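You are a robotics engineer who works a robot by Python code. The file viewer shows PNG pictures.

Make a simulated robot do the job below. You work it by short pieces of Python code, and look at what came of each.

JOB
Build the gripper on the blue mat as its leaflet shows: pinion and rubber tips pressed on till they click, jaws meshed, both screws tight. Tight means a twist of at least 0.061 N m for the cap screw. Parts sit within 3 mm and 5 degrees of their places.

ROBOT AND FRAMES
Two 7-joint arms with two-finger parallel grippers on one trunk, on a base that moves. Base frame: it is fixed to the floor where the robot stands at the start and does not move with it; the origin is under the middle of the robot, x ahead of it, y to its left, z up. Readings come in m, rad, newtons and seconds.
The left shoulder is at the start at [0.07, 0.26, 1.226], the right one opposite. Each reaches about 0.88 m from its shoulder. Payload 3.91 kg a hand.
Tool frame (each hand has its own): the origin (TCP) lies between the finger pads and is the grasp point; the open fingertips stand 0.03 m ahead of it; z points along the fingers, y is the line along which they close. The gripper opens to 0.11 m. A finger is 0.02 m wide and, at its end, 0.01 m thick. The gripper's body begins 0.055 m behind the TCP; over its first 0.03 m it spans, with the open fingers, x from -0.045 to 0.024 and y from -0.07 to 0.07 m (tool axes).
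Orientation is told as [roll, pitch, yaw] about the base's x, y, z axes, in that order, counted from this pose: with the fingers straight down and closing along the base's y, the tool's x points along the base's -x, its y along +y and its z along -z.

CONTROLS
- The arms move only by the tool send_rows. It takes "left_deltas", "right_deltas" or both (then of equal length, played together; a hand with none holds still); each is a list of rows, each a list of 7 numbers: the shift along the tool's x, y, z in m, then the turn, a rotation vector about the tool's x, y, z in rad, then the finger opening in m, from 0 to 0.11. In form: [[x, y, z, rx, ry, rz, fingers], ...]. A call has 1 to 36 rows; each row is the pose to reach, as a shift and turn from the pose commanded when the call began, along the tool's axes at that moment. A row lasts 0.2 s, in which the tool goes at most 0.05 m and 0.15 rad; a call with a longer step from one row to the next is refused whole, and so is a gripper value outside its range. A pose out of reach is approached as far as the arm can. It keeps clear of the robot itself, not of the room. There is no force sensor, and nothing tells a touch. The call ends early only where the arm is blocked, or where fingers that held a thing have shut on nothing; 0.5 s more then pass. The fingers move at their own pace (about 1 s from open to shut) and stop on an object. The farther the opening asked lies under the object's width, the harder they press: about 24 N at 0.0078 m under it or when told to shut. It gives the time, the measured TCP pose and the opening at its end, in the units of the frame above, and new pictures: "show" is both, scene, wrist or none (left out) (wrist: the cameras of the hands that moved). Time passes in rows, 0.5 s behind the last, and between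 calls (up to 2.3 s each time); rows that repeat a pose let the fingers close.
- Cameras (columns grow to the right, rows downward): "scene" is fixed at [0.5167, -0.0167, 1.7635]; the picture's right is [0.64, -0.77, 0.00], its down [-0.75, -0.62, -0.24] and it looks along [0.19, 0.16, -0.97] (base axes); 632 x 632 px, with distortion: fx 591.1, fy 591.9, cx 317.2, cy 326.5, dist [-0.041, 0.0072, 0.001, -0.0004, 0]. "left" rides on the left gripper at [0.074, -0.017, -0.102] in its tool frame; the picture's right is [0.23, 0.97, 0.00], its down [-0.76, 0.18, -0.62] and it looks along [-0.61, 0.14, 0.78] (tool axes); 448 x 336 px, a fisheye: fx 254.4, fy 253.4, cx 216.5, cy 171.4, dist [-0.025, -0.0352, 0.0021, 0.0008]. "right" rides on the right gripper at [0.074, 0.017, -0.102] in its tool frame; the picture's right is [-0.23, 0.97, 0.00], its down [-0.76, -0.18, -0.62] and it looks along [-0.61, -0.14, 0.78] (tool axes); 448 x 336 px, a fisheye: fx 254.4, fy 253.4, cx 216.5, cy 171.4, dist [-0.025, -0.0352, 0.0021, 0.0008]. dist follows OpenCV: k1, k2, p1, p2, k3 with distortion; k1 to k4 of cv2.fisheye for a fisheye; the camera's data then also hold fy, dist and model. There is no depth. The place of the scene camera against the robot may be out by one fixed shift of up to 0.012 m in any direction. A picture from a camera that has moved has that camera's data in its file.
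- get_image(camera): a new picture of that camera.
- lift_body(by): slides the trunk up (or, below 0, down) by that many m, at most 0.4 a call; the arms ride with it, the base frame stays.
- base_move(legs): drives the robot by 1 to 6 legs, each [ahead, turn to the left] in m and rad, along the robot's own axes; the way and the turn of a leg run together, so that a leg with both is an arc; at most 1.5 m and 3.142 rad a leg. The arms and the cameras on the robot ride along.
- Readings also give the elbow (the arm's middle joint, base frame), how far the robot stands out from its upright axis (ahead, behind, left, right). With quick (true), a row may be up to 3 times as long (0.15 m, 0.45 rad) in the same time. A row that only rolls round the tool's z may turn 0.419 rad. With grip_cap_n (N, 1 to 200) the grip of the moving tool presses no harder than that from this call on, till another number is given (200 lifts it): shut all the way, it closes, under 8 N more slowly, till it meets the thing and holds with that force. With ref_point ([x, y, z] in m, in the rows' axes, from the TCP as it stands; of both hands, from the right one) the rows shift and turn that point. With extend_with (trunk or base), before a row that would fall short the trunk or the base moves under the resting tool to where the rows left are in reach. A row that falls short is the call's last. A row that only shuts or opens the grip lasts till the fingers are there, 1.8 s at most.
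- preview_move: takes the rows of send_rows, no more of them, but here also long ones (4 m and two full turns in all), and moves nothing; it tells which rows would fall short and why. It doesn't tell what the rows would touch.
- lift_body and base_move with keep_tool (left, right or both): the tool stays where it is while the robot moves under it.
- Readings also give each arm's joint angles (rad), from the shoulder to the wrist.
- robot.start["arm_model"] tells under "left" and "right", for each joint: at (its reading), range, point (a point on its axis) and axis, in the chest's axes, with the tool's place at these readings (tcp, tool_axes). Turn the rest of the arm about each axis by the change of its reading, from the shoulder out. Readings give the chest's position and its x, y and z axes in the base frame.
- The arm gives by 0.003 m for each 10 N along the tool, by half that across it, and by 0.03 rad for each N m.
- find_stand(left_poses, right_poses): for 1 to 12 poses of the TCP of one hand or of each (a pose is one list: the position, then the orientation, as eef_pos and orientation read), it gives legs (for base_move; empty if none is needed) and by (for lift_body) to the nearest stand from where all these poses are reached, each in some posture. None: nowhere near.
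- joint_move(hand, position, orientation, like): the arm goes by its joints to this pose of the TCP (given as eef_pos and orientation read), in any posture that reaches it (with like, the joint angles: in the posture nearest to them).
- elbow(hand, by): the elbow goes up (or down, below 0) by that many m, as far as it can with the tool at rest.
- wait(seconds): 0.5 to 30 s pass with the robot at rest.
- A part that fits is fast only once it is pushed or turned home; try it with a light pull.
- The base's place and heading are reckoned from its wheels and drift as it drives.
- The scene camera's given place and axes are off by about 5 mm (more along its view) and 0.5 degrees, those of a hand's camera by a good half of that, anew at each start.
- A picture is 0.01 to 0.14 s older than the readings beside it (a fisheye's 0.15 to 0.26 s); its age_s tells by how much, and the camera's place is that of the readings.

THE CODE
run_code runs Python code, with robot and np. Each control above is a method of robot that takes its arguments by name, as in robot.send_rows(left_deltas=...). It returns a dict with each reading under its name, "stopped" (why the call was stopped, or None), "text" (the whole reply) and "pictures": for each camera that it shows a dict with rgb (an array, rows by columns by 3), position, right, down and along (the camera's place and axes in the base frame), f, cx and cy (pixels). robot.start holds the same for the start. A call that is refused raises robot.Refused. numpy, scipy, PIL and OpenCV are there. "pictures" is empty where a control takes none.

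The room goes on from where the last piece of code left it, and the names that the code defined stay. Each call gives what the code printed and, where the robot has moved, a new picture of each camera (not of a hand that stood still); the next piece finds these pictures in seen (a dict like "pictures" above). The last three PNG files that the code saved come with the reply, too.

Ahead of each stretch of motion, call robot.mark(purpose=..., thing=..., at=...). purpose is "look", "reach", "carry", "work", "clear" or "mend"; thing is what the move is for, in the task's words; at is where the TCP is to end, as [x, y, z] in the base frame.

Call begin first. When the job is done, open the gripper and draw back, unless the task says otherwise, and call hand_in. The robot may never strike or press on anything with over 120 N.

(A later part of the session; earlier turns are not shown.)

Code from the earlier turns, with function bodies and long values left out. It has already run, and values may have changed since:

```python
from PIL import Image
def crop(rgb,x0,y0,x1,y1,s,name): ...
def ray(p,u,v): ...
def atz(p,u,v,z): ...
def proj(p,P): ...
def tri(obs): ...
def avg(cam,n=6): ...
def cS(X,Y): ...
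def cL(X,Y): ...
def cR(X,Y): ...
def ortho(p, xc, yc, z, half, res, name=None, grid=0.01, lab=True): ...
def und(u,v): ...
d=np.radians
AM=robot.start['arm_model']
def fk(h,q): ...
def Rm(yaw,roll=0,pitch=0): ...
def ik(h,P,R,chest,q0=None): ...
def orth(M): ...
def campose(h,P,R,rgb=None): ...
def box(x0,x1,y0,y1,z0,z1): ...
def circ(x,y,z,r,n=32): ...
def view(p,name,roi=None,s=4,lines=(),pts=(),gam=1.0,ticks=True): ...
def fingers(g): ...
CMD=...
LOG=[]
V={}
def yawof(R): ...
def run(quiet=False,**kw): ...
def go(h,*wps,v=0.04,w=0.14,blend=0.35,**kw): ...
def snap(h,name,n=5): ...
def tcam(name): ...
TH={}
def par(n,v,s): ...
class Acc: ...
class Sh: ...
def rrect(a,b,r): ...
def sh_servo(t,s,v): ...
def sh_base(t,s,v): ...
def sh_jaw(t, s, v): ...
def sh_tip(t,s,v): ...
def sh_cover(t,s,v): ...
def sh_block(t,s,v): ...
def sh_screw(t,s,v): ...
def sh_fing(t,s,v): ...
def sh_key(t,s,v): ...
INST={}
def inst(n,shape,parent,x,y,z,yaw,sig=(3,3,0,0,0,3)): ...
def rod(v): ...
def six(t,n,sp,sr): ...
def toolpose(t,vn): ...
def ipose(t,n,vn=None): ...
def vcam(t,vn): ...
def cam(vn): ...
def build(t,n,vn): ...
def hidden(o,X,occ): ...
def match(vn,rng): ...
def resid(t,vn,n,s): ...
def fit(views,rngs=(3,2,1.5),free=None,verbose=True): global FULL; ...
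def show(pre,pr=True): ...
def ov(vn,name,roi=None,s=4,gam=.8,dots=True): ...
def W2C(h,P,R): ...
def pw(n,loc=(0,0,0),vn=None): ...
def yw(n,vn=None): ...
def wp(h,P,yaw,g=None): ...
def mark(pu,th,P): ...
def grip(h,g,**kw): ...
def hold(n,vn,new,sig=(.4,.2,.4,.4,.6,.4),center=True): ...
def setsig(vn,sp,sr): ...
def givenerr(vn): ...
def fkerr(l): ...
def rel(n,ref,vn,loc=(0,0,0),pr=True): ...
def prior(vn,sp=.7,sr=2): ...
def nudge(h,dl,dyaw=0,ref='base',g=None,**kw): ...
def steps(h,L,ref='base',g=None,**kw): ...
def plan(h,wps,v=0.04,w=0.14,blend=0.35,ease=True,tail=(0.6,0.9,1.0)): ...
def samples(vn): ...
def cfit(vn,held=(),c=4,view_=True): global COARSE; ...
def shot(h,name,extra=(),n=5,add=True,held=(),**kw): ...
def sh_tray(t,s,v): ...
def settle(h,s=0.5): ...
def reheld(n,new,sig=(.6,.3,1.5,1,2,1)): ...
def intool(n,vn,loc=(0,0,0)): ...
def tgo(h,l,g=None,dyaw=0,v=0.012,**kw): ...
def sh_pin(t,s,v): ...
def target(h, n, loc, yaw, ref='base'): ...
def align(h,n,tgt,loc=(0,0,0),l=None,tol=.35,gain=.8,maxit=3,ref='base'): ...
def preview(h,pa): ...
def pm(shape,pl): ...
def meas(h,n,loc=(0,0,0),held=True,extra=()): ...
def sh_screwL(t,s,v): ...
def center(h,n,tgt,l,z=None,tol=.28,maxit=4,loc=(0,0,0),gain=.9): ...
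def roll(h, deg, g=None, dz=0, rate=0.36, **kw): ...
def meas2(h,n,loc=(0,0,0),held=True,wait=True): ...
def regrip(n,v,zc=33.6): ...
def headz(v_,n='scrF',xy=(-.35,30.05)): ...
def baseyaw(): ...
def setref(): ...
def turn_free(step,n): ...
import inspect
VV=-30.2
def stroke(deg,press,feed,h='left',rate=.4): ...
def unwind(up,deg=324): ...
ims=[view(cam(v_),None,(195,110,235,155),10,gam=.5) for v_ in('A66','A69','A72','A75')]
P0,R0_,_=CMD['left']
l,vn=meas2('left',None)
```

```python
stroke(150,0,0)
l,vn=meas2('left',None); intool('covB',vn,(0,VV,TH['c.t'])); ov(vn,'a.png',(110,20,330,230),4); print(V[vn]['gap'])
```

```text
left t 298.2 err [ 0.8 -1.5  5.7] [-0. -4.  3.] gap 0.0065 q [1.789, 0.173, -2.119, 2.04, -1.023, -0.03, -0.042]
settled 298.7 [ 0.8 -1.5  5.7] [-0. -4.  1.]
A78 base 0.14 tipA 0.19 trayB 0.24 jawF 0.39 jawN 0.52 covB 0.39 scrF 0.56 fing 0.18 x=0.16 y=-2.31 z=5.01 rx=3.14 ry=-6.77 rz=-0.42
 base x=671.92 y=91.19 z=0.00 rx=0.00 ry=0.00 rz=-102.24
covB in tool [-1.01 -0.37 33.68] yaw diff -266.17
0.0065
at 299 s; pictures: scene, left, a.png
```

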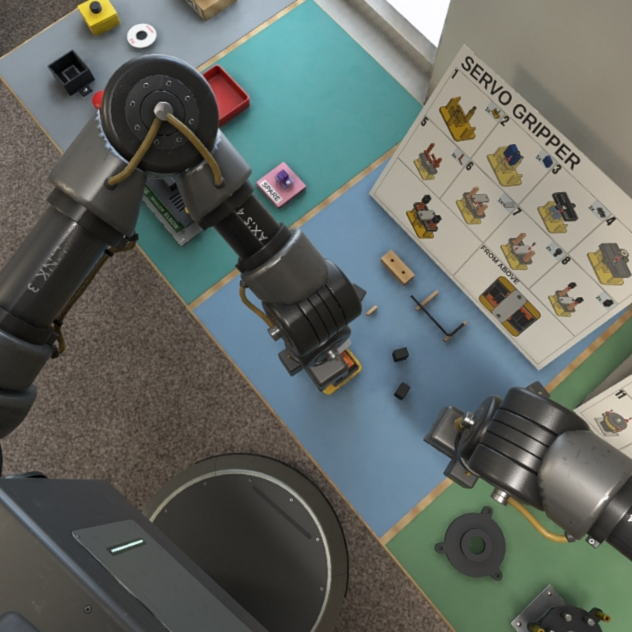

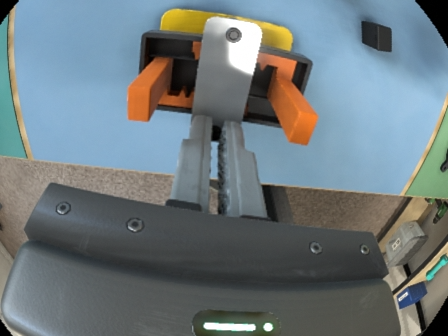

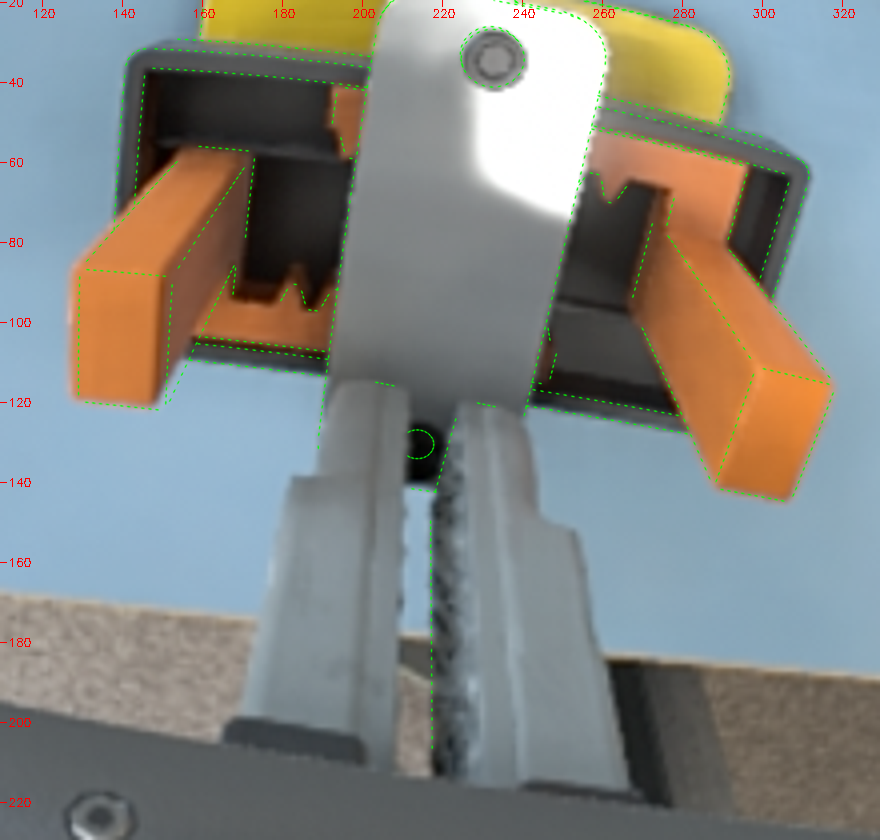

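```python
pF=avg('left',16)
view(pF,'a.png',(220,22,246,48),30,gam=1.0)
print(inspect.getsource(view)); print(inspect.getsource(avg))
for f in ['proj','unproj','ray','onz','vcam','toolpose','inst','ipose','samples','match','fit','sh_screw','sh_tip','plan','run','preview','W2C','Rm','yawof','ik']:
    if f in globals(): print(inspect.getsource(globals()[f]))
for vn_ in V:
    try:
        p=cam(vn_); u=proj(p,np.array([[828,-42,812],[843,50,812.]]))
        print(vn_,V[vn_].get('h'),np.round(u).tolist(),np.round(p['position']))
    except Exception as e: print(vn_,e); break
```

```text
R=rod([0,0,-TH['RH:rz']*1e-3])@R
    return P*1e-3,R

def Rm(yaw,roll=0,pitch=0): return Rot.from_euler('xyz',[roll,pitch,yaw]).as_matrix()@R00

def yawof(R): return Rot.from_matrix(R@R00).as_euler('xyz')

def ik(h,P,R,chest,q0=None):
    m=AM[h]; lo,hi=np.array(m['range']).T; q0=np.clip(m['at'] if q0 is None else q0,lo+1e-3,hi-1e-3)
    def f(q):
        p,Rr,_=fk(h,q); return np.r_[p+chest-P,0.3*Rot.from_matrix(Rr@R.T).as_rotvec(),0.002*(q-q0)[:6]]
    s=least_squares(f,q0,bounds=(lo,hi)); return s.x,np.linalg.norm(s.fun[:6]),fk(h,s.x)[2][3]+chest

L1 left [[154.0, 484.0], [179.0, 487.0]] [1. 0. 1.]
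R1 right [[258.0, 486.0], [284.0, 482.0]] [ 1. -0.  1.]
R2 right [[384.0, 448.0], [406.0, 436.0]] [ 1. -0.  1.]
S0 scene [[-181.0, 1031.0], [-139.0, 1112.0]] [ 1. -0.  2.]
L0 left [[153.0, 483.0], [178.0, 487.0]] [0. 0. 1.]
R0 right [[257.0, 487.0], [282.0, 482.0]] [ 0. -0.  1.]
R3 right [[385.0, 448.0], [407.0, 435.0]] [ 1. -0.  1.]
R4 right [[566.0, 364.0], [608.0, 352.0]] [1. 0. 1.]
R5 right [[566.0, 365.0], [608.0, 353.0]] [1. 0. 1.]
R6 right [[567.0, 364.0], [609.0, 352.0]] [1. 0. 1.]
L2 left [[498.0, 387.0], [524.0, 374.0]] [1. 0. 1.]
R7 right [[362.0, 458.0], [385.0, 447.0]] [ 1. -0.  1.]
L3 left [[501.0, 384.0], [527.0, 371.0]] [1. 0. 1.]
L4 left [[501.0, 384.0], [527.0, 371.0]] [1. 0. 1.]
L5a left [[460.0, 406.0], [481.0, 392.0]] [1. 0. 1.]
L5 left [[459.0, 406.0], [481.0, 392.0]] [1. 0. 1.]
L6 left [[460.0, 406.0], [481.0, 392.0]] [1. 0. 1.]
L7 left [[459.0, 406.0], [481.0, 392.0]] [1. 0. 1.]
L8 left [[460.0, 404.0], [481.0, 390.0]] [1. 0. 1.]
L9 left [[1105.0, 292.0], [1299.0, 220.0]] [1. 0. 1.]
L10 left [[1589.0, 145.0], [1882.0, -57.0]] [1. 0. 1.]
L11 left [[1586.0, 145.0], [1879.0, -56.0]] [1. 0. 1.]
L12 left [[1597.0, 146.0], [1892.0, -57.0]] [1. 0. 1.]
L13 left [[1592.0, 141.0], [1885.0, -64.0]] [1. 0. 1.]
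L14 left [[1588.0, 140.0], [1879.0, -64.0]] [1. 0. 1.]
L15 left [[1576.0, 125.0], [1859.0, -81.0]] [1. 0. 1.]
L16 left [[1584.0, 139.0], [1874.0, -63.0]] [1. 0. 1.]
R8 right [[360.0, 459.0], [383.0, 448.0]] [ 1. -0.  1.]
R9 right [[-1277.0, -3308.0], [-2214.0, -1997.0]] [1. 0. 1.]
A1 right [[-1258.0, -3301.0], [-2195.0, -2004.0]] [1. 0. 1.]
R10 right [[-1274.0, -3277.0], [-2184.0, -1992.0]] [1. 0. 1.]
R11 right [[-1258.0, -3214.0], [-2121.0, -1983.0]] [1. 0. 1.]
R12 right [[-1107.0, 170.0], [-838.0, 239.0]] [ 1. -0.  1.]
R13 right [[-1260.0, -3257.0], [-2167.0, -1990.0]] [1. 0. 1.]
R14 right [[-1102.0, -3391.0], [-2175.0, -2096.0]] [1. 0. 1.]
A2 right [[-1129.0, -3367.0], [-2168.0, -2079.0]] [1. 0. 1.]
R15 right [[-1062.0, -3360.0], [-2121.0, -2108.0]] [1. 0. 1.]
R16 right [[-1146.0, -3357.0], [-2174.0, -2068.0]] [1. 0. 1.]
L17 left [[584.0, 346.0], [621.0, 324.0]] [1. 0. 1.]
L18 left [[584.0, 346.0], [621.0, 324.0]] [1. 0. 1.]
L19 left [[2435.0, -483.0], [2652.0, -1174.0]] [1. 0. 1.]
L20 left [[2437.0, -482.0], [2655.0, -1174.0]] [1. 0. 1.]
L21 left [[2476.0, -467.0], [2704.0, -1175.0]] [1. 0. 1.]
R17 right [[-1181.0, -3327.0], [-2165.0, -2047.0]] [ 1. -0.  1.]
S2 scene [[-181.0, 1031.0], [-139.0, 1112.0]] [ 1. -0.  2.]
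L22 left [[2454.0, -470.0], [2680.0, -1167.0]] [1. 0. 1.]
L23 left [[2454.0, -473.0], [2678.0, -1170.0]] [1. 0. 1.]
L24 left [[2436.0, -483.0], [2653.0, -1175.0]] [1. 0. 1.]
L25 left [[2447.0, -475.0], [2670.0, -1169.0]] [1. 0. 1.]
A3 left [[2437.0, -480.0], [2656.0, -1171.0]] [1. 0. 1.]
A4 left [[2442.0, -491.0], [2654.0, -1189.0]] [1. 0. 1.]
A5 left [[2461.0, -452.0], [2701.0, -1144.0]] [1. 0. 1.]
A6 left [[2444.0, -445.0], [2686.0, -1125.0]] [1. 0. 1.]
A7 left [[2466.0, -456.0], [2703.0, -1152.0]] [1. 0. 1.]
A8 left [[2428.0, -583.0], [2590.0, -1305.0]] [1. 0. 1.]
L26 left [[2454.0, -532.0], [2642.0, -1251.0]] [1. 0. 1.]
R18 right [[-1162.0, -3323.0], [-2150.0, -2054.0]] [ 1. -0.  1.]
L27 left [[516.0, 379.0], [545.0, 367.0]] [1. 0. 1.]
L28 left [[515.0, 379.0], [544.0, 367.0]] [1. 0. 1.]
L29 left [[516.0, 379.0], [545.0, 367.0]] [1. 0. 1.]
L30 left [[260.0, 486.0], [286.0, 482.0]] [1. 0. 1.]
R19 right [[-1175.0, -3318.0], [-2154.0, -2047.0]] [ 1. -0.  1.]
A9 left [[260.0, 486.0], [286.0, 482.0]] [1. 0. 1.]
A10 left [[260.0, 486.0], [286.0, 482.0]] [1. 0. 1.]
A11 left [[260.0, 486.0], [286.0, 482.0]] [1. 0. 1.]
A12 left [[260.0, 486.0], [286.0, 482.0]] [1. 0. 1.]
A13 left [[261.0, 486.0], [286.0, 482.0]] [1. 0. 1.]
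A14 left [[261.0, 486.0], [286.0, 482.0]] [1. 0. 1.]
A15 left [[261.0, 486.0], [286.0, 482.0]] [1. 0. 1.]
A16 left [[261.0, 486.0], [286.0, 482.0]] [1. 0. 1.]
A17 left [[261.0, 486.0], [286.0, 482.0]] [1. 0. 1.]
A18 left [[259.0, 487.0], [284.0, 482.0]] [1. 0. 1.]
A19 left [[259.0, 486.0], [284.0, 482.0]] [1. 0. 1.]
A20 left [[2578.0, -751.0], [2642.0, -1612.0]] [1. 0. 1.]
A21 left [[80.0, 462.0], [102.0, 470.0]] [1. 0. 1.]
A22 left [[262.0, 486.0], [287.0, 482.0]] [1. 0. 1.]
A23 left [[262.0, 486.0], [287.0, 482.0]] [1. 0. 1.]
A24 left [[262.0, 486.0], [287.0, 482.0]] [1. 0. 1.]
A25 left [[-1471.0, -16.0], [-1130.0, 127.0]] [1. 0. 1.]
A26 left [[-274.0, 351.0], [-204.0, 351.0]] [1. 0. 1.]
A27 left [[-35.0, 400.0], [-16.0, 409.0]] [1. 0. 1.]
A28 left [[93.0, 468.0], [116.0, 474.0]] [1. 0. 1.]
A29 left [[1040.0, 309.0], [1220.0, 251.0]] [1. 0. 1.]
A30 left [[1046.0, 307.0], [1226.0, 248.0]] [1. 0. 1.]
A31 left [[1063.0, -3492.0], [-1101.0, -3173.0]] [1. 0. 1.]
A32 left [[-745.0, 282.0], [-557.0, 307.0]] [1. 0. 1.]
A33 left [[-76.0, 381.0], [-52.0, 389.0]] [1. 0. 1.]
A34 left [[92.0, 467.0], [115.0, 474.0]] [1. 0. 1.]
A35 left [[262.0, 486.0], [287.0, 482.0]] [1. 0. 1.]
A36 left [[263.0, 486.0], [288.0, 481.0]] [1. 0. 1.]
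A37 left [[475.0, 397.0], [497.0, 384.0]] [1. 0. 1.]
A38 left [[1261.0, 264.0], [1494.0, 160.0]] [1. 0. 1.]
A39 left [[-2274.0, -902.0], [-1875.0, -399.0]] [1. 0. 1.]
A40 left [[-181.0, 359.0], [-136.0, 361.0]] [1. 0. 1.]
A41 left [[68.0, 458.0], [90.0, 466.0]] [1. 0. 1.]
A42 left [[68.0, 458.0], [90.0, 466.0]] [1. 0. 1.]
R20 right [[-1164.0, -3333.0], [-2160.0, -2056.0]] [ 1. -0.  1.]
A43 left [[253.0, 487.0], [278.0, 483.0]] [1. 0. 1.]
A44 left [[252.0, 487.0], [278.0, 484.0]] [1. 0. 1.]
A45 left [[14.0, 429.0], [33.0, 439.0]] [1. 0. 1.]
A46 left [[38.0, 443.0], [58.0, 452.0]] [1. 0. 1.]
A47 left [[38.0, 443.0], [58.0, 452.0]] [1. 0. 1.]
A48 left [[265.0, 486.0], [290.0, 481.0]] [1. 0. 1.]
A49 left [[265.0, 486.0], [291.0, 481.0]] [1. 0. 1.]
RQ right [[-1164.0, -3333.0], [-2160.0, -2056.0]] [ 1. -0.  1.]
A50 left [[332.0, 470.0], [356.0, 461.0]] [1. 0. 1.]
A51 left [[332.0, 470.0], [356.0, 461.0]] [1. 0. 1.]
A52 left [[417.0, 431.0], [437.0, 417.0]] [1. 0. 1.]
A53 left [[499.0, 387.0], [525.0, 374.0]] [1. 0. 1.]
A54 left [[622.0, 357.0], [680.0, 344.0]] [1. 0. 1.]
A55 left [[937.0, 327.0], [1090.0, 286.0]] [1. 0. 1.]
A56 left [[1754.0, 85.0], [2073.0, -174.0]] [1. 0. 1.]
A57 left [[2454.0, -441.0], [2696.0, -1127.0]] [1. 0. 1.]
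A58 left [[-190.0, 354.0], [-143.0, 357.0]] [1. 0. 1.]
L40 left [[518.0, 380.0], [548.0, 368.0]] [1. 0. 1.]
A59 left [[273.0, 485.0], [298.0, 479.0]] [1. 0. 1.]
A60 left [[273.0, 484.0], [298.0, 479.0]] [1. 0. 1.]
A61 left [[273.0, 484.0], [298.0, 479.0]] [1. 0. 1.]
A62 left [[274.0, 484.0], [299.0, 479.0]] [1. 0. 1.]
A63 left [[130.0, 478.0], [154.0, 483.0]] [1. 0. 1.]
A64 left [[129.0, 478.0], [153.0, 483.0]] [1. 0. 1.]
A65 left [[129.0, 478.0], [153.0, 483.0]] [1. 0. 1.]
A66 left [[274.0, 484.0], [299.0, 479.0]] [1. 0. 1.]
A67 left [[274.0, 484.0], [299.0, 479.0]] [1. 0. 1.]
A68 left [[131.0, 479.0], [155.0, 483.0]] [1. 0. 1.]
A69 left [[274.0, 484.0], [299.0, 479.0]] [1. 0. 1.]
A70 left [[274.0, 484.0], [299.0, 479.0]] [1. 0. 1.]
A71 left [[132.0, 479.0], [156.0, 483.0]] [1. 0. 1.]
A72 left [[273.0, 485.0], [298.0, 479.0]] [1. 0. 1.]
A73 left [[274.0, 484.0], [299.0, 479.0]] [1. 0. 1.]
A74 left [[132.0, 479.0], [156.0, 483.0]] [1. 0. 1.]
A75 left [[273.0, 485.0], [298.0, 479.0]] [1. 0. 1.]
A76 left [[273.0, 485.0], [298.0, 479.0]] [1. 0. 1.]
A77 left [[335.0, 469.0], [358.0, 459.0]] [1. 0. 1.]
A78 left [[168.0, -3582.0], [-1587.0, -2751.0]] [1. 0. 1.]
at 299 s; pictures: a.png
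```

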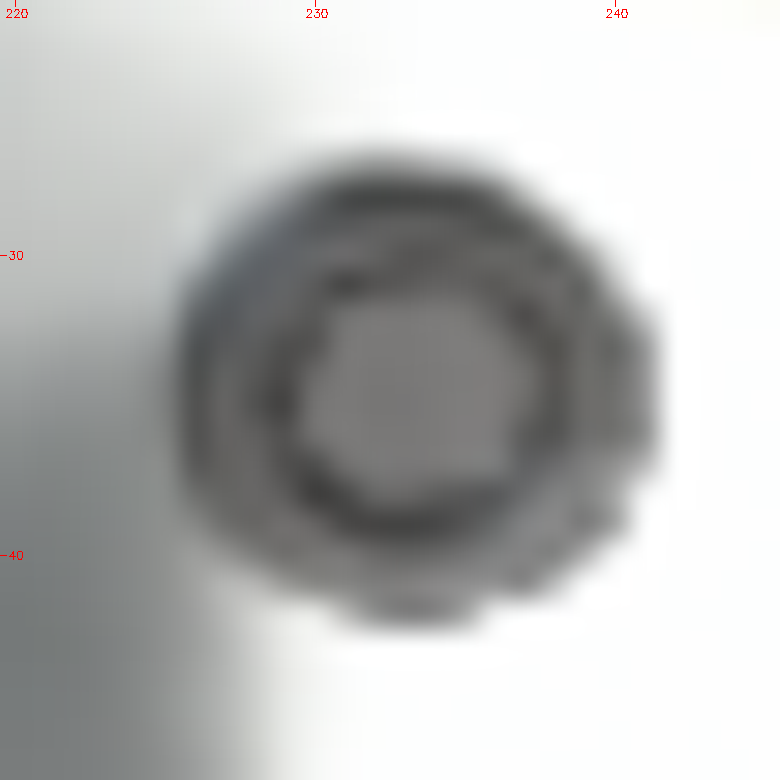

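```python
for vn_ in V:
    p=cam(vn_); u=proj(p,np.array([[828,-42,812],[843,50,812.]])*1e-3)
    if ((u[:,0]>0)&(u[:,0]<448)&(u[:,1]>0)&(u[:,1]<230)).any(): print(vn_,np.round(u).astype(int).tolist(),np.round(p['position']*1e3))
```

```text
L1 [[52, 70], [94, 80]] [ 687.  231. 1202.]
R1 [[286, 169], [329, 166]] [ 508. -105. 1189.]
R2 [[343, 110], [407, 70]] [ 678.  -59. 1016.]
L0 [[60, 164], [96, 176]] [ 467.  235. 1203.]
R3 [[371, 137], [442, 87]] [683. -60. 958.]
R4 [[358, 209], [389, 146]] [681. 184. 992.]
R5 [[363, 216], [395, 153]] [678. 186. 982.]
R6 [[369, 229], [405, 165]] [678. 185. 962.]
R7 [[344, 152], [396, 126]] [ 580.  -58. 1071.]
L5a [[302, 234], [355, 185]] [646. 157. 995.]
L5 [[301, 234], [354, 185]] [647. 159. 996.]
L6 [[302, 237], [354, 188]] [646. 160. 994.]
L7 [[302, 240], [355, 191]] [646. 161. 989.]
L8 [[304, 248], [360, 198]] [646. 161. 975.]
L10 [[422, 66], [377, -17]] [735. 130. 993.]
L11 [[428, 68], [384, -17]] [732. 132. 987.]
L12 [[428, 68], [383, -17]] [733. 131. 987.]
L13 [[428, 68], [383, -18]] [733. 130. 986.]
L14 [[431, 70], [386, -18]] [732. 130. 981.]
L15 [[431, 70], [387, -17]] [731. 130. 980.]
L16 [[430, 70], [386, -17]] [733. 131. 982.]
R8 [[365, 185], [433, 148]] [629. -58. 967.]
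L17 [[277, 250], [307, 164]] [777. 141. 965.]
L18 [[278, 264], [312, 179]] [778. 145. 952.]
L19 [[407, 31], [333, -42]] [764. 115. 999.]
L20 [[411, 31], [336, -44]] [762. 115. 994.]
L21 [[411, 31], [336, -44]] [763. 114. 993.]
L22 [[411, 31], [336, -44]] [763. 114. 993.]
L23 [[410, 31], [335, -44]] [763. 114. 993.]
L24 [[410, 31], [336, -43]] [762. 115. 994.]
L25 [[411, 32], [337, -42]] [764. 116. 993.]
A3 [[411, 31], [337, -43]] [762. 116. 993.]
A4 [[411, 31], [336, -44]] [762. 115. 993.]
A5 [[411, 31], [336, -44]] [764. 115. 992.]
A6 [[411, 31], [336, -43]] [763. 115. 992.]
A7 [[412, 31], [337, -44]] [764. 115. 991.]
A8 [[410, 29], [334, -45]] [762. 114. 991.]
L26 [[414, 32], [339, -43]] [763. 116. 989.]
L27 [[166, 252], [174, 191]] [869. 189. 957.]
L28 [[165, 258], [172, 198]] [870. 189. 949.]
L29 [[164, 259], [172, 198]] [870. 189. 949.]
L30 [[136, 215], [210, 213]] [ 626.  114. 1014.]
A9 [[137, 219], [212, 217]] [ 625.  111. 1008.]
A10 [[136, 219], [211, 217]] [ 626.  112. 1007.]
A11 [[136, 219], [211, 217]] [ 626.  113. 1007.]
A12 [[135, 220], [210, 218]] [ 628.  113. 1004.]
A13 [[136, 221], [211, 219]] [ 626.  112. 1004.]
A14 [[135, 221], [210, 219]] [ 627.  113. 1004.]
A15 [[136, 221], [211, 219]] [ 627.  111. 1004.]
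A16 [[135, 222], [210, 220]] [ 626.  113. 1003.]
A17 [[136, 223], [212, 221]] [ 626.  111. 1002.]
A18 [[134, 224], [210, 222]] [ 627.  113. 1000.]
A19 [[134, 223], [210, 222]] [ 627.  113. 1000.]
A20 [[402, 28], [322, -41]] [773. 111. 999.]
A21 [[41, 142], [110, 188]] [637.  51. 998.]
A22 [[133, 225], [210, 223]] [627. 111. 998.]
A23 [[134, 224], [210, 221]] [ 627.  111. 1000.]
A24 [[134, 223], [210, 221]] [ 628.  111. 1000.]
A26 [[108, -74], [62, 19]] [723.  19. 998.]
A27 [[27, 39], [60, 121]] [671.  22. 998.]
A28 [[47, 151], [117, 193]] [635.  55. 998.]
A29 [[396, 129], [378, 46]] [751. 150. 998.]
A30 [[396, 128], [377, 44]] [752. 148. 998.]
A33 [[38, 6], [53, 97]] [685.  17. 998.]
A34 [[48, 152], [119, 194]] [633.  55. 997.]
A35 [[135, 225], [212, 222]] [626. 110. 998.]
A36 [[135, 224], [212, 221]] [628. 110. 998.]
A37 [[291, 226], [340, 171]] [683. 164. 998.]
A38 [[402, 109], [371, 24]] [758. 141. 998.]
A40 [[79, -50], [54, 47]] [711.  16. 997.]
A41 [[38, 134], [105, 184]] [640.  45. 997.]
A42 [[39, 135], [106, 185]] [639.  46. 999.]
A43 [[130, 222], [207, 222]] [627. 108. 998.]
A44 [[130, 222], [207, 222]] [628. 107. 998.]
A45 [[26, 89], [79, 157]] [655.  29. 997.]
A46 [[30, 111], [91, 170]] [647.  37. 997.]
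A47 [[31, 110], [91, 170]] [647.  37. 998.]
A48 [[137, 225], [214, 222]] [629. 110. 998.]
A49 [[137, 225], [214, 222]] [629. 110. 998.]
A50 [[181, 236], [253, 217]] [639. 133. 998.]
A51 [[181, 237], [253, 218]] [639. 133. 997.]
A52 [[245, 239], [307, 198]] [663. 155. 996.]
A53 [[307, 220], [350, 160]] [694. 167. 997.]
A54 [[355, 187], [374, 113]] [722. 165. 996.]
A55 [[391, 140], [379, 56]] [748. 152. 997.]
A56 [[408, 77], [357, -4]] [768. 129. 996.]
A57 [[405, 40], [331, -33]] [775. 115. 996.]
A58 [[81, -51], [55, 46]] [711.  15. 997.]
L40 [[167, 245], [177, 171]] [866. 161. 949.]
A63 [[64, 205], [129, 231]] [570.  73. 998.]
A64 [[64, 206], [129, 232]] [569.  74. 996.]
A65 [[64, 206], [129, 232]] [569.  74. 996.]
A68 [[64, 207], [130, 233]] [570.  75. 997.]
A71 [[63, 207], [129, 234]] [570.  73. 997.]
A74 [[64, 207], [130, 234]] [569.  75. 997.]
at 299 s; pictures: none, as the robot has not moved
```

```python
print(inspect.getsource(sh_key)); print(INST.keys()); print({k:round(v,2) for k,v in TH.items() if k.startswith('key') or k.startswith('k.') or k.startswith('s.') or k.startswith('f.')})
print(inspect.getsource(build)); 
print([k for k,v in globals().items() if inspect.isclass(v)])
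a=view(cam('L17'),None,(230,120,350,290),6); b=view(cam('L40'),None,(115,125,235,295),6)
Image.fromarray(np.hstack([a,b])).save('a.png')
a=view(cam('R3'),None,(328,40,448,210),6); b=view(cam('R2'),None,(320,20,440,190),6)
Image.fromarray(np.hstack([a,b])).save('b.png')
view(avg('scene',6),'c.png',(380,240,500,360),8)
```

```text
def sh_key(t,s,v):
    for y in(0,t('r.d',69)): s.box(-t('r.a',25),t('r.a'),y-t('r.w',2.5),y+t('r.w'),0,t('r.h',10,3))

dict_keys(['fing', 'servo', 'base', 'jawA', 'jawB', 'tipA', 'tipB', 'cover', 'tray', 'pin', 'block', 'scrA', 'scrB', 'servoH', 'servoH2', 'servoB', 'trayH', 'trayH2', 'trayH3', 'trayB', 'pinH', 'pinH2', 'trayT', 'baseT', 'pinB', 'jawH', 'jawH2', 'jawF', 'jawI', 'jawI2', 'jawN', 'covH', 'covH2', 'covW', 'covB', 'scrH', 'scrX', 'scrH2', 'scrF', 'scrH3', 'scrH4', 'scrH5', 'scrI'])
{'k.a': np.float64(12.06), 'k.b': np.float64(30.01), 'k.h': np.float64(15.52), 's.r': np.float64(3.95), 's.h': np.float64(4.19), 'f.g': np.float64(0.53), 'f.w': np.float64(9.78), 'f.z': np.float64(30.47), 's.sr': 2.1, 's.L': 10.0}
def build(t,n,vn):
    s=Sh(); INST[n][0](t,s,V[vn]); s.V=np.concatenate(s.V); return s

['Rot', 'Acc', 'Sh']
at 299 s; pictures: a.png, b.png, c.png
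```

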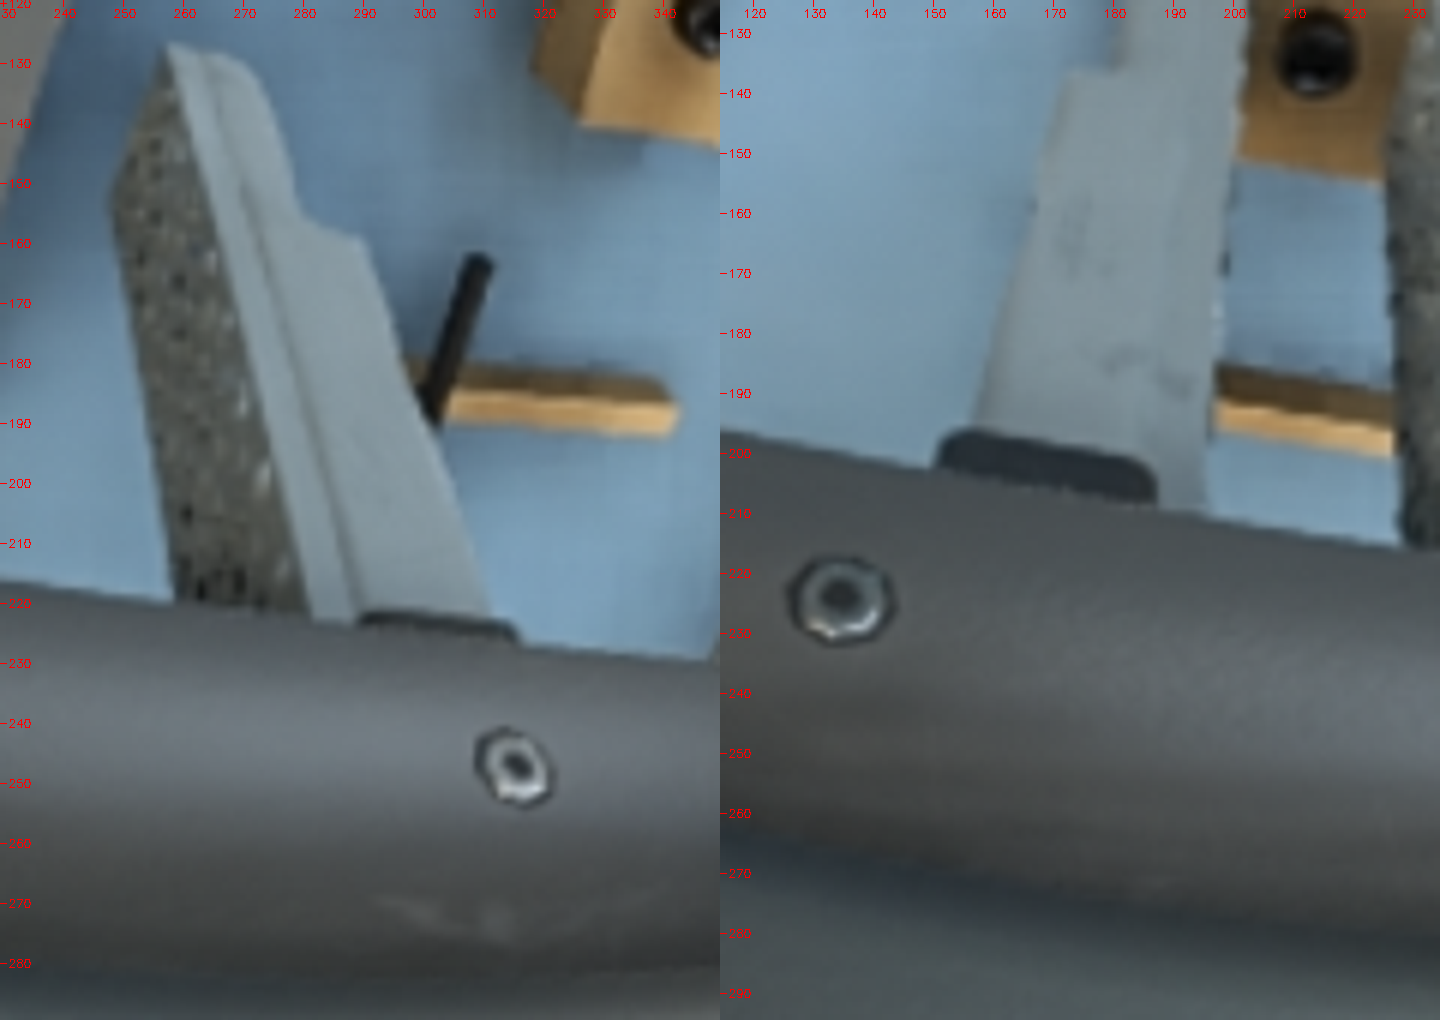

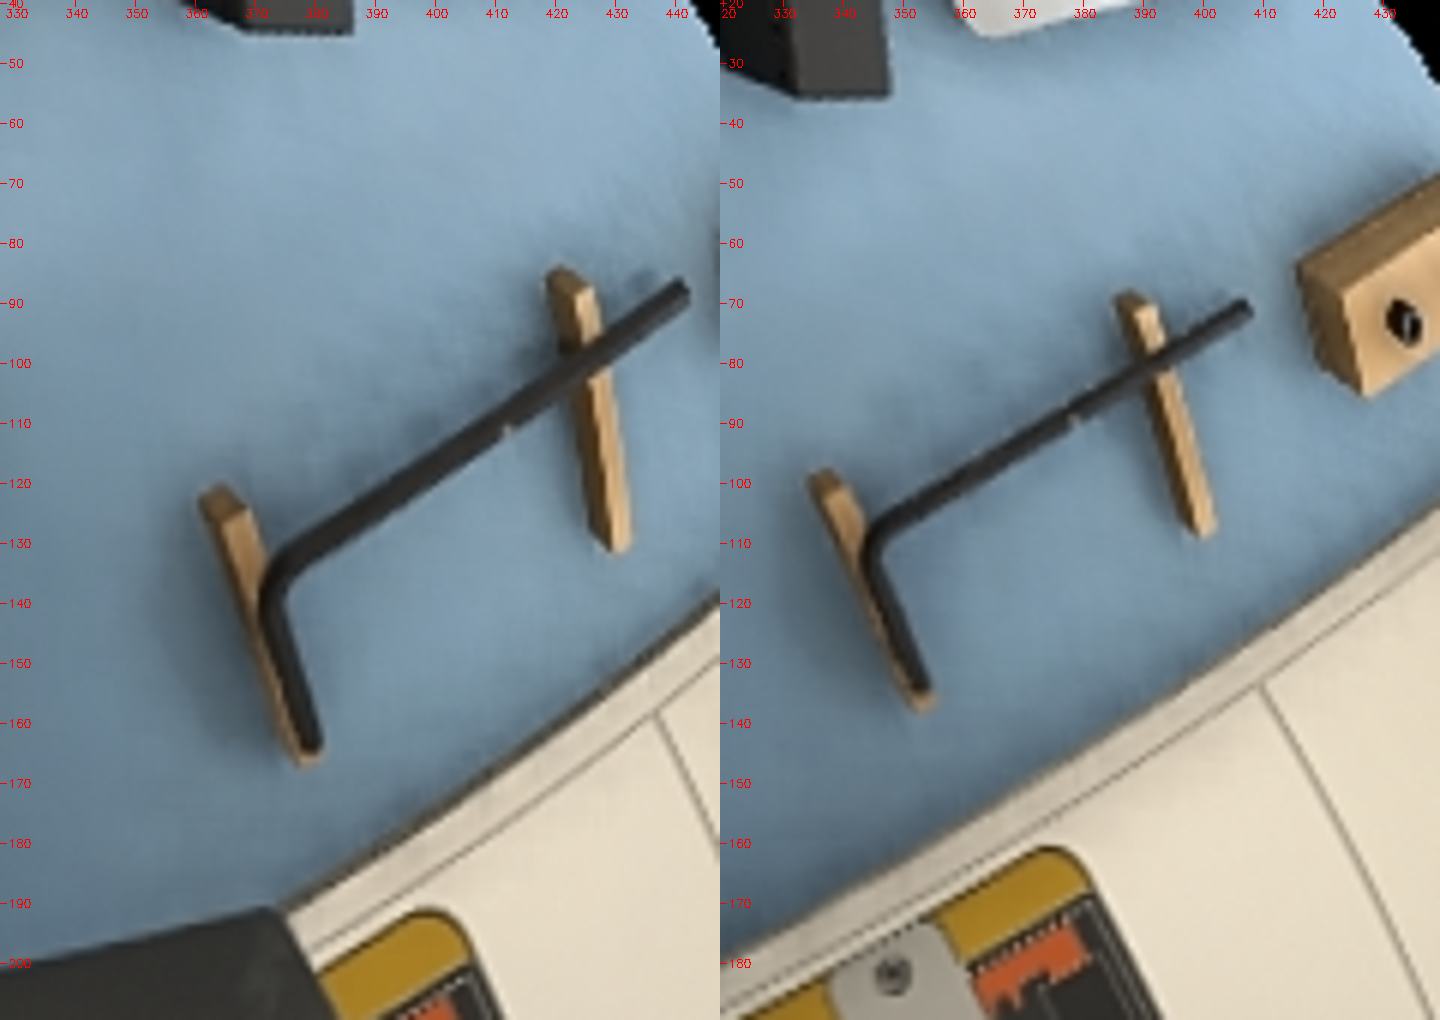

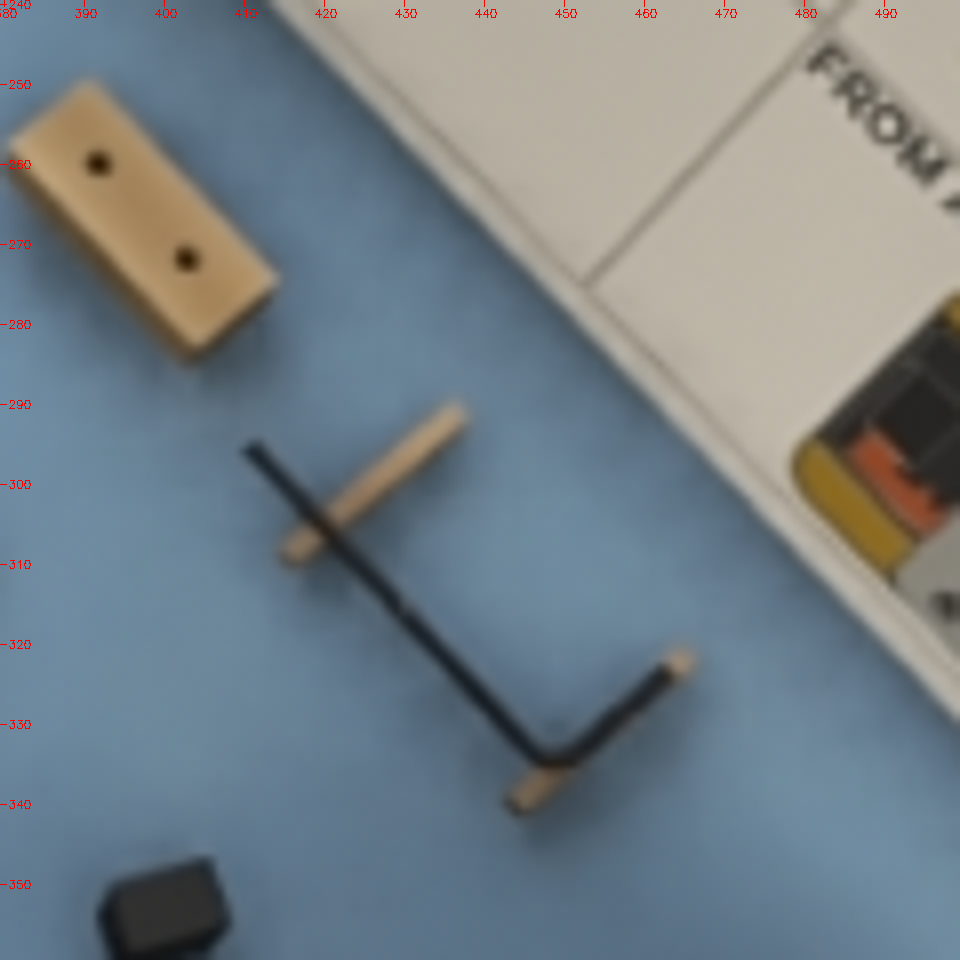

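```python
view(avg('scene',8),'c.png',(470,210,632,350),7)
```

```text
at 299 s; pictures: c.png
```

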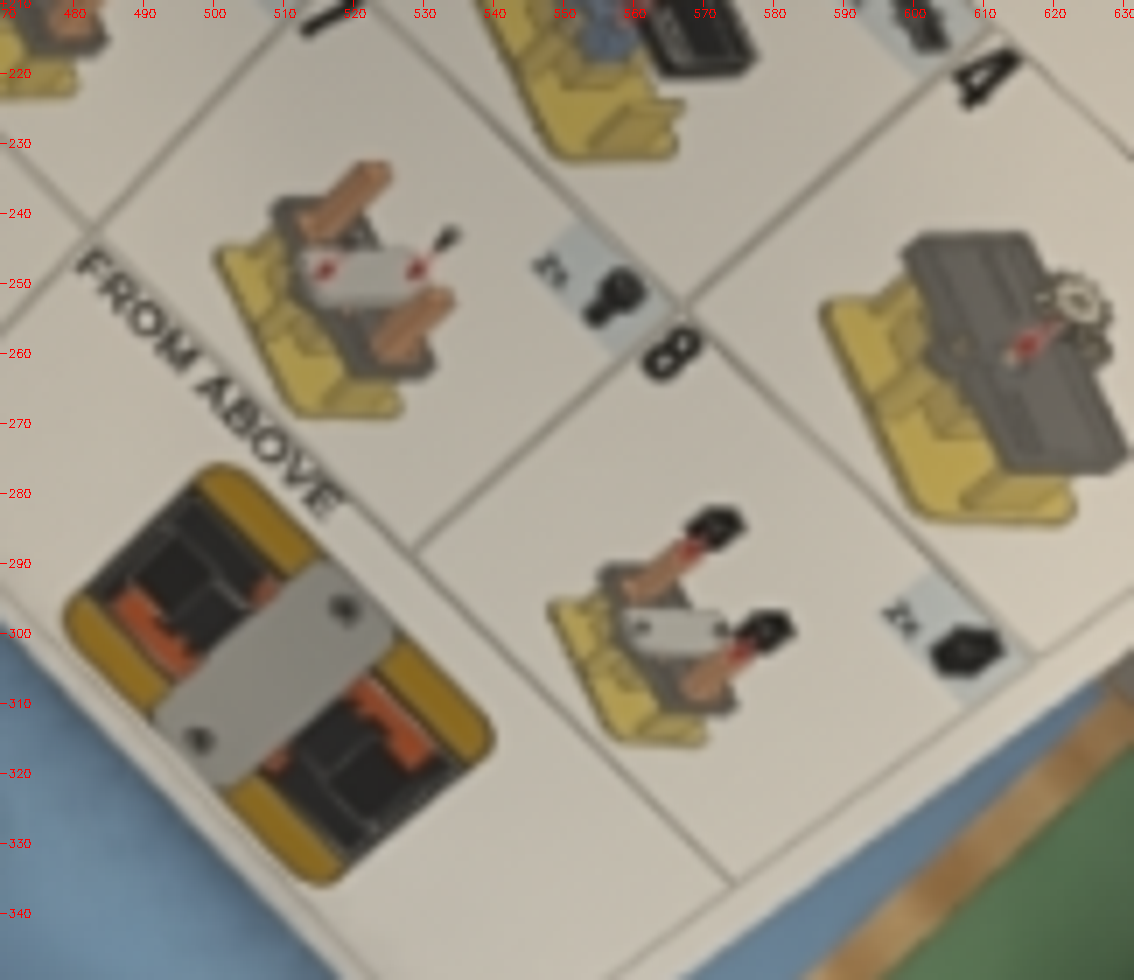

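```python
def sh_none(t,s,v): s.line([[0,0,0]])
def sh_kL(t,s,v): s.cyl(0,0,t('y.r',2.15,.3),7,t('y.L',93,3),edges='tv')
def sh_kS(t,s,v): s.cyl(0,0,t('y.r',2.15,.3),7,t('y.S',35,3),edges='tv')
def sh_rails(t,s,v):
    for y in(0,t('ra.d',69,3)): s.box(-t('ra.a',24,3),t('ra.a'),y-t('ra.w',2.5,1),y+t('ra.w'),0,t('ra.h',10,3))
def child(n,shape,parent,rx=0,ry=0,x=0,y=0,z=0):
    inst(n,shape,parent,x,y,z,0,(0,)*6); par(n+':rx',rx,0); par(n+':ry',ry,0)
inst('kT',sh_none,'table',828,-42,12,-9.3,(3,3,2,0,0,3)); child('kTL',sh_kL,'kT',rx=-90); child('kTS',sh_kS,'kT',ry=90)
inst('rails',sh_rails,'table',841.5,-44.2,0,-9.3,(3,3,0,0,0,3))
KV=[]
for v_ in ['R1','R2','R3','R7','R8','L17','L18','L1','S0','R4','R6','L5','L8','A54','A55','A27','A45']:
    k='K'+v_; V[k]=dict(V[v_]); V[k]['same']=V[v_].get('same',v_); V[k]['occ']=[o for o in V[v_]['objs']]; V[k]['objs']=['kTL','kTS','rails']; KV.append(k)
fr_=lambda k:k.split(':')[0] in('kT','rails') or k[:2]=='y.' or k[:3]=='ra.'
fit(KV[:9],(3,3,2,1.5,1.2),free=fr_)
print(show('kT',False),show('rails',False),{k:round(v,2) for k,v in TH.items() if k[:2]=='y.' or k[:3]=='ra.'})
def kroi(v_,w=130,h=130):
    u=proj(cam(v_),np.array([[845,0,812.]])*1e-3)[0]; x=int(np.clip(u[0]-w/2,0,V[v_]['rgb'].shape[1]-w)); y=int(np.clip(u[1]-h/2,0,V[v_]['rgb'].shape[0]-h)); return (x,y,x+w,y+h)
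ims=[ov(v_,None,kroi(v_),4) for v_ in ['KR2','KR3','KR8','KL17','KS0','KA54','KA55','KA27','KA45']]
Image.fromarray(np.vstack([np.hstack(ims[i:i+3]) for i in(0,3,6)])).save('a.png')
print(AM['left']['range'],AM['right']['range']); r=LOG[-1][5]; print({k:r[k] for k in r if k not in('pictures','text')})
```

```text
KR1 kTL 0.19 kTS 0.28 rails 0.21 
KR2 kTL 0.09 kTS 0.16 rails 0.17 
KR3 kTL 0.12 kTS 0.14 rails 0.20 
KR7 kTL 0.12 kTS 0.20 rails 0.24 
KR8 kTL 0.21 rails 0.21 
KL17 kTL 0.26 rails 0.23 
KL18 kTL 0.22 rails 0.24 
KL1 kTL 0.23 kTS 0.23 rails 0.19 
KS0 kTL 0.12 kTS 0.08 rails 0.17 
x=828.91 y=-41.42 z=9.94 rx=0.00 ry=0.00 rz=-10.15 x=844.61 y=-44.06 z=0.00 rx=0.00 ry=0.00 rz=-9.94 {'y.a': np.float64(49.87), 'y.b': np.float64(24.5), 'y.h': np.float64(13.51), 'y.w': np.float64(2.96), 'y.f': np.float64(1.78), 'y.hr': np.float64(6.19), 'y.er': np.float64(7.89), 'y.eh': np.float64(13.61), 'y.ei': np.float64(4.56), 'y.cr': np.float64(3.0), 'y.r': np.float64(2.05), 'y.L': np.float64(92.72), 'y.S': np.float64(33.46), 'ra.d': np.float64(70.05), 'ra.a': np.float64(24.92), 'ra.w': np.float64(2.4), 'ra.h': np.float64(7.79)}
[[-1.15192, 2.96706], [-0.40143, 2.56563], [-2.56563, 2.56563], [0.03491, 2.51327], [-1.46608, 1.46608], [-2.00713, 2.00713], [-3.00197, 3.00197]] [[-1.15192, 2.96706], [-0.40143, 2.56563], [-2.56563, 2.56563], [0.03491, 2.51327], [-1.46608, 1.46608], [-2.00713, 2.00713], [-3.00197, 3.00197]]
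{'stopped': None, 't': 298.7, 'left_eef_pos': [0.6434, 0.0979, 0.8976], 'left_orientation': [-0.001, 0.004, 2.863], 'left_finger_gap': 0.0065, 'left_joint angles': [1.789, 0.171, -2.119, 2.039, -1.023, -0.028, -0.044], 'left_elbow': [0.6665, 0.2957, 1.2841], 'right_eef_pos': [0.6571, -0.1411, 0.9802], 'right_orientation': [0.0, 0.0, -3.036], 'right_finger_gap': 0.03, 'right_joint angles': [1.911, 0.337, -1.965, 2.1, -1.173, 0.143, 0.044], 'right_elbow': [0.639, -0.3602, 1.332], 'trunk travel left (down, up)': [-0.731, 0.209], 'robot x, y, heading': [0.2212, 0.001, -0.002], 'stands out': [0.54, 0.284, 0.374, 0.428], 'chest position': [0.2204, 0.0008, 1.2198], 'chest axes': [[1.0, -0.006, 0.001], [0.006, 1.0, 0.0002], [-0.001, -0.0002, 1.0]]}
at 299 s; pictures: a.png
```

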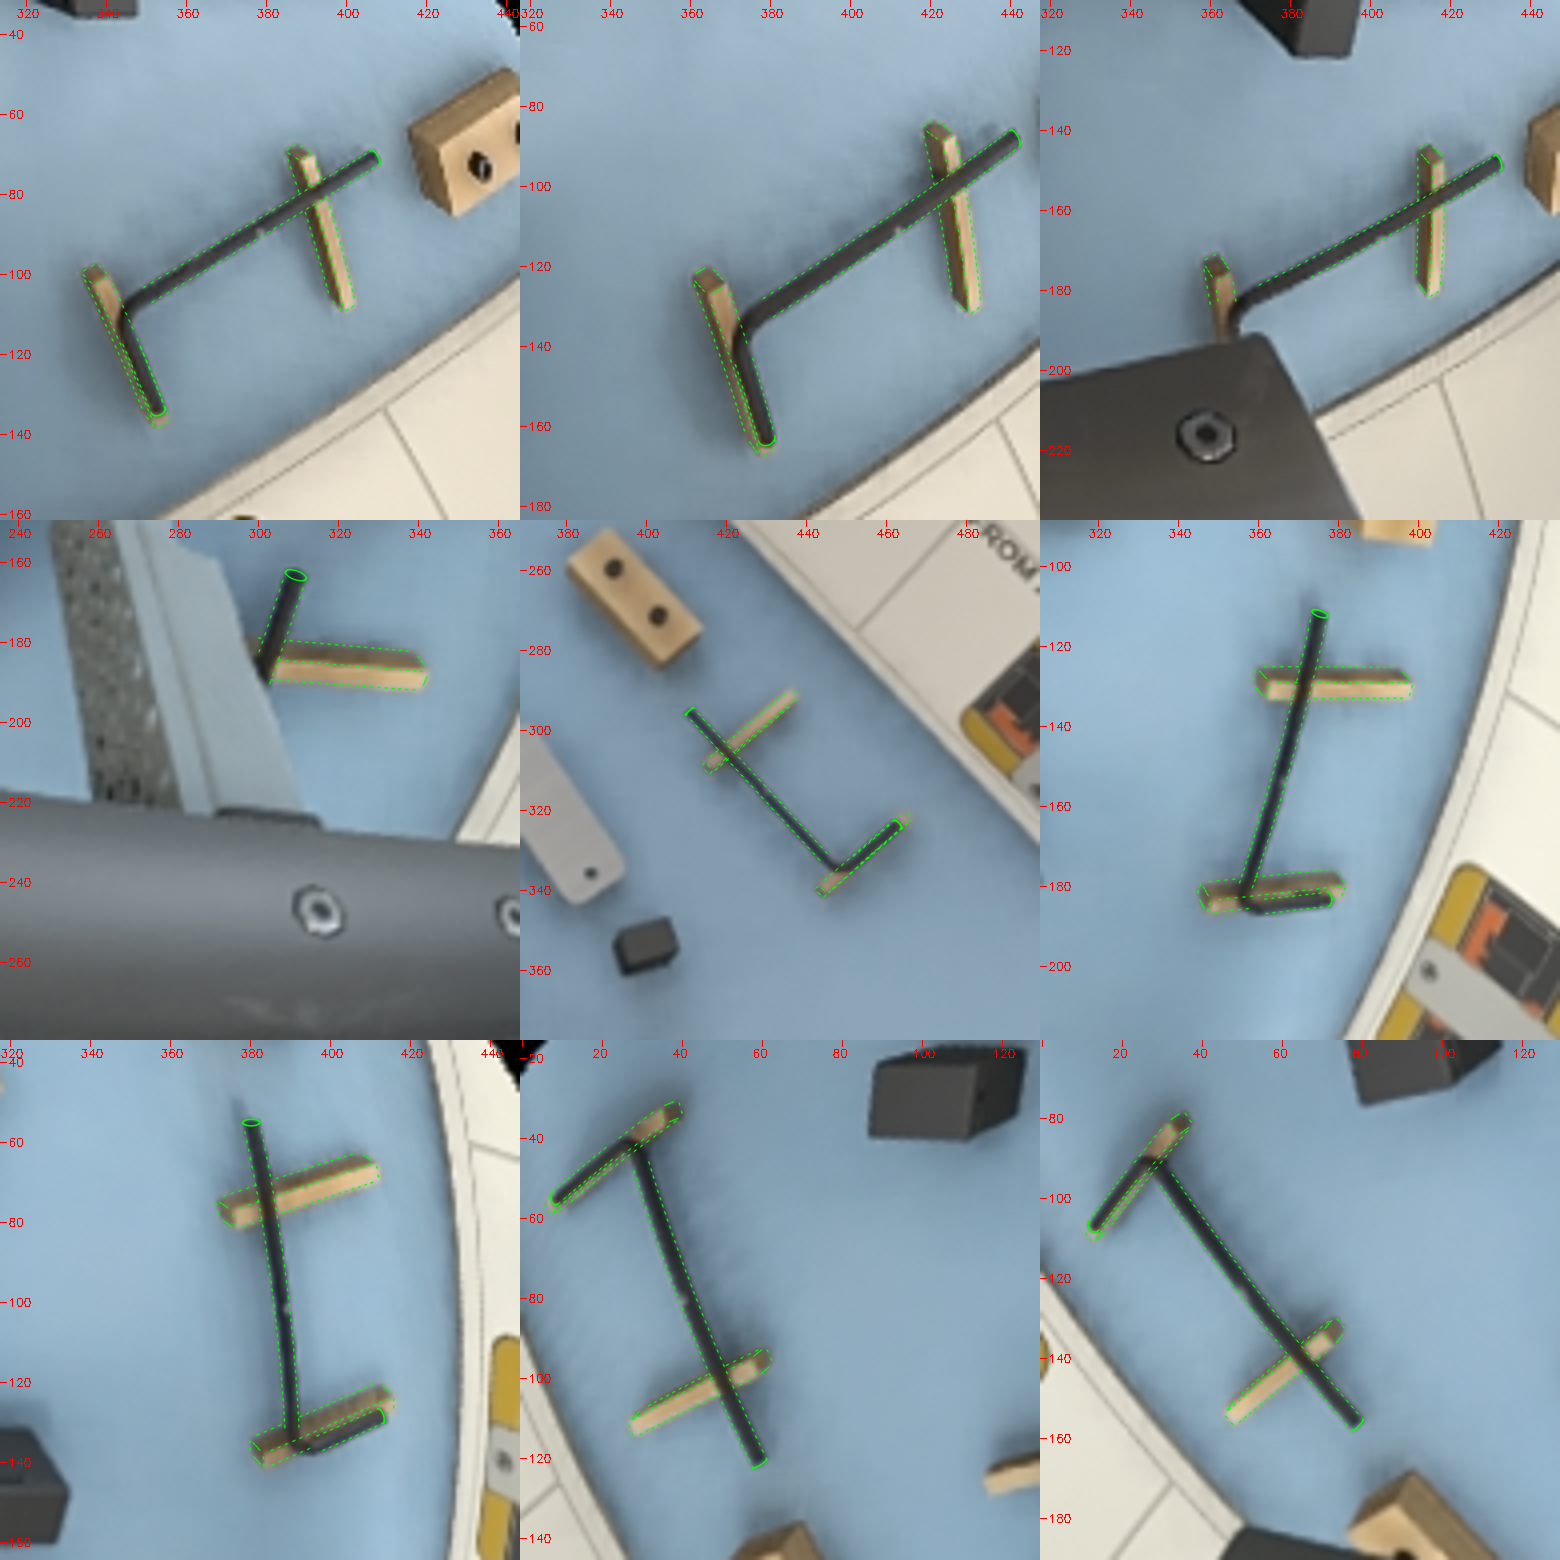

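```python
def Rh(az,el=0):
    # tool z horizontal at azimuth az (dipping by el), tool x up
    z=np.array([np.cos(d(az))*np.cos(d(el)),np.sin(d(az))*np.cos(d(el)),-np.sin(d(el))]); x=np.array([0,0,1.]); x=x-z*(x@z); x/=np.linalg.norm(x); return np.c_[x,np.cross(z,x),z]
ch=np.array(r['chest position']); qL=np.array(r['left_joint angles']); qR=np.array(r['right_joint angles'])
Pk=pw('kT',(0,55.5,24.6)); print(Pk)
q1,e1,el=ik('left',Pk*1e-3,Rm(d(-280.1)),ch,qL); print('pick',q1.round(2),e1,el)
for H in [(780,60,930),(770,30,930),(790,90,930),(760,0,930)]:
  for az in(-100,-85,-70):
    q,e,el=ik('left',np.array(H)*1e-3,Rh(az),ch,q1); K=np.array(H)+Rh(az)@[45,0,24.6]
    q2,e2,el2=ik('right',K*1e-3,Rm(d(az-90)),ch,qR); print(H,az,q.round(2),round(e,4),'|',q2.round(2),round(e2,4))
for v_ in(-30.2,30.2):
  for yaw in(-130,-190,-280):
    q2,e2,el2=ik('right',pw('base',(0,v_,147))*1e-3,Rm(d(yaw)),ch,qR); print(v_,yaw,q2.round(2),round(e2,4))
print(fk('left',qL)[2]+ch, fk('left',qL)[0]+ch)
```

```text
[838.6993  13.2063 835.0237]
pick [ 1.58 -0.26 -2.39  0.82 -0.9   0.53 -2.06] 9.575716139096147e-05 [0.6511 0.1447 1.2   ]
(780, 60, 930) -100 [ 1.05  0.52 -1.46  1.22 -0.32  1.01 -2.29] 0.0 | [ 1.84 -0.19 -2.04  1.21 -1.17  0.43  0.03] 0.0
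(780, 60, 930) -85 [ 1.04  0.63 -1.63  1.46  0.12  0.66 -2.06] 0.0 | [ 1.84 -0.2  -2.06  1.17 -1.16  0.45 -0.26] 0.0
(780, 60, 930) -70 [ 1.04  0.67 -1.76  1.64  0.36  0.3  -2.03] 0.0 | [ 1.84 -0.22 -2.08  1.13 -1.16  0.47 -0.54] 0.0001
(770, 30, 930) -100 [ 1.05  0.49 -1.5   1.27 -0.24  0.93 -2.24] 0.0 | [ 1.85 -0.09 -2.01  1.36 -1.18  0.36  0.06] 0.0
(770, 30, 930) -85 [ 1.04  0.59 -1.66  1.5   0.14  0.58 -2.06] 0.0 | [ 1.85 -0.1  -2.01  1.32 -1.18  0.38 -0.22] 0.0
(770, 30, 930) -70 [ 1.03  0.62 -1.76  1.67  0.36  0.22 -2.06] 0.0 | [ 1.84 -0.11 -2.03  1.29 -1.17  0.39 -0.51] 0.0
(790, 90, 930) -100 [ 1.05  0.54 -1.42  1.15 -0.43  1.08 -2.37] 0.0 | [ 1.85 -0.3  -2.12  1.05 -1.13  0.53 -0.  ] 0.0001
(790, 90, 930) -85 [ 1.03  0.66 -1.6   1.42  0.09  0.74 -2.06] 0.0 | [ 1.85 -0.32 -2.15  1.01 -1.12  0.56 -0.28] 0.0001
(790, 90, 930) -70 [ 1.05  0.71 -1.75  1.6   0.36  0.37 -2.01] 0.0 | [ 1.85 -0.34 -2.19  0.97 -1.1   0.6  -0.55] 0.0001
(760, 0, 930) -100 [ 1.05  0.45 -1.53  1.3  -0.18  0.87 -2.2 ] 0.0 | [ 1.85  0.   -1.99  1.49 -1.18  0.32  0.09] 0.0
(760, 0, 930) -85 [ 1.04  0.54 -1.67  1.52  0.15  0.51 -2.07] 0.0 | [ 1.85 -0.01 -1.99  1.45 -1.18  0.33 -0.19] 0.0
(760, 0, 930) -70 [ 1.02  0.57 -1.75  1.68  0.36  0.16 -2.09] 0.0 | [ 1.85 -0.02 -2.    1.42 -1.18  0.34 -0.48] 0.0
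-30.2 -130 [ 1.82 -0.28 -1.92  1.58 -1.14  0.24 -0.57] 0.0
-30.2 -190 [ 1.82 -0.28 -1.92  1.58 -1.14  0.24  0.47] 0.0
-30.2 -280 [ 1.82 -0.28 -1.92  1.58 -1.14  0.24  2.05] 0.0
30.2 -130 [ 1.81 -0.26 -1.98  1.39 -1.15  0.31 -0.77] 0.0
30.2 -190 [ 1.81 -0.26 -1.98  1.39 -1.15  0.31  0.28] 0.0
30.2 -280 [ 1.81 -0.26 -1.98  1.39 -1.15  0.31  1.85] 0.0
[[0.2902 0.1885 1.2199]
 [0.2902 0.2609 1.2199]
 [0.3994 0.2802 1.2441]
 [0.6621 0.2991 1.2859]
 [0.6442 0.1001 1.1639]
 [0.6424 0.1008 1.0864]
 [0.6426 0.1009 1.0314]] [0.643  0.101  0.8964]
at 299 s; pictures: none, as the robot has not moved
```

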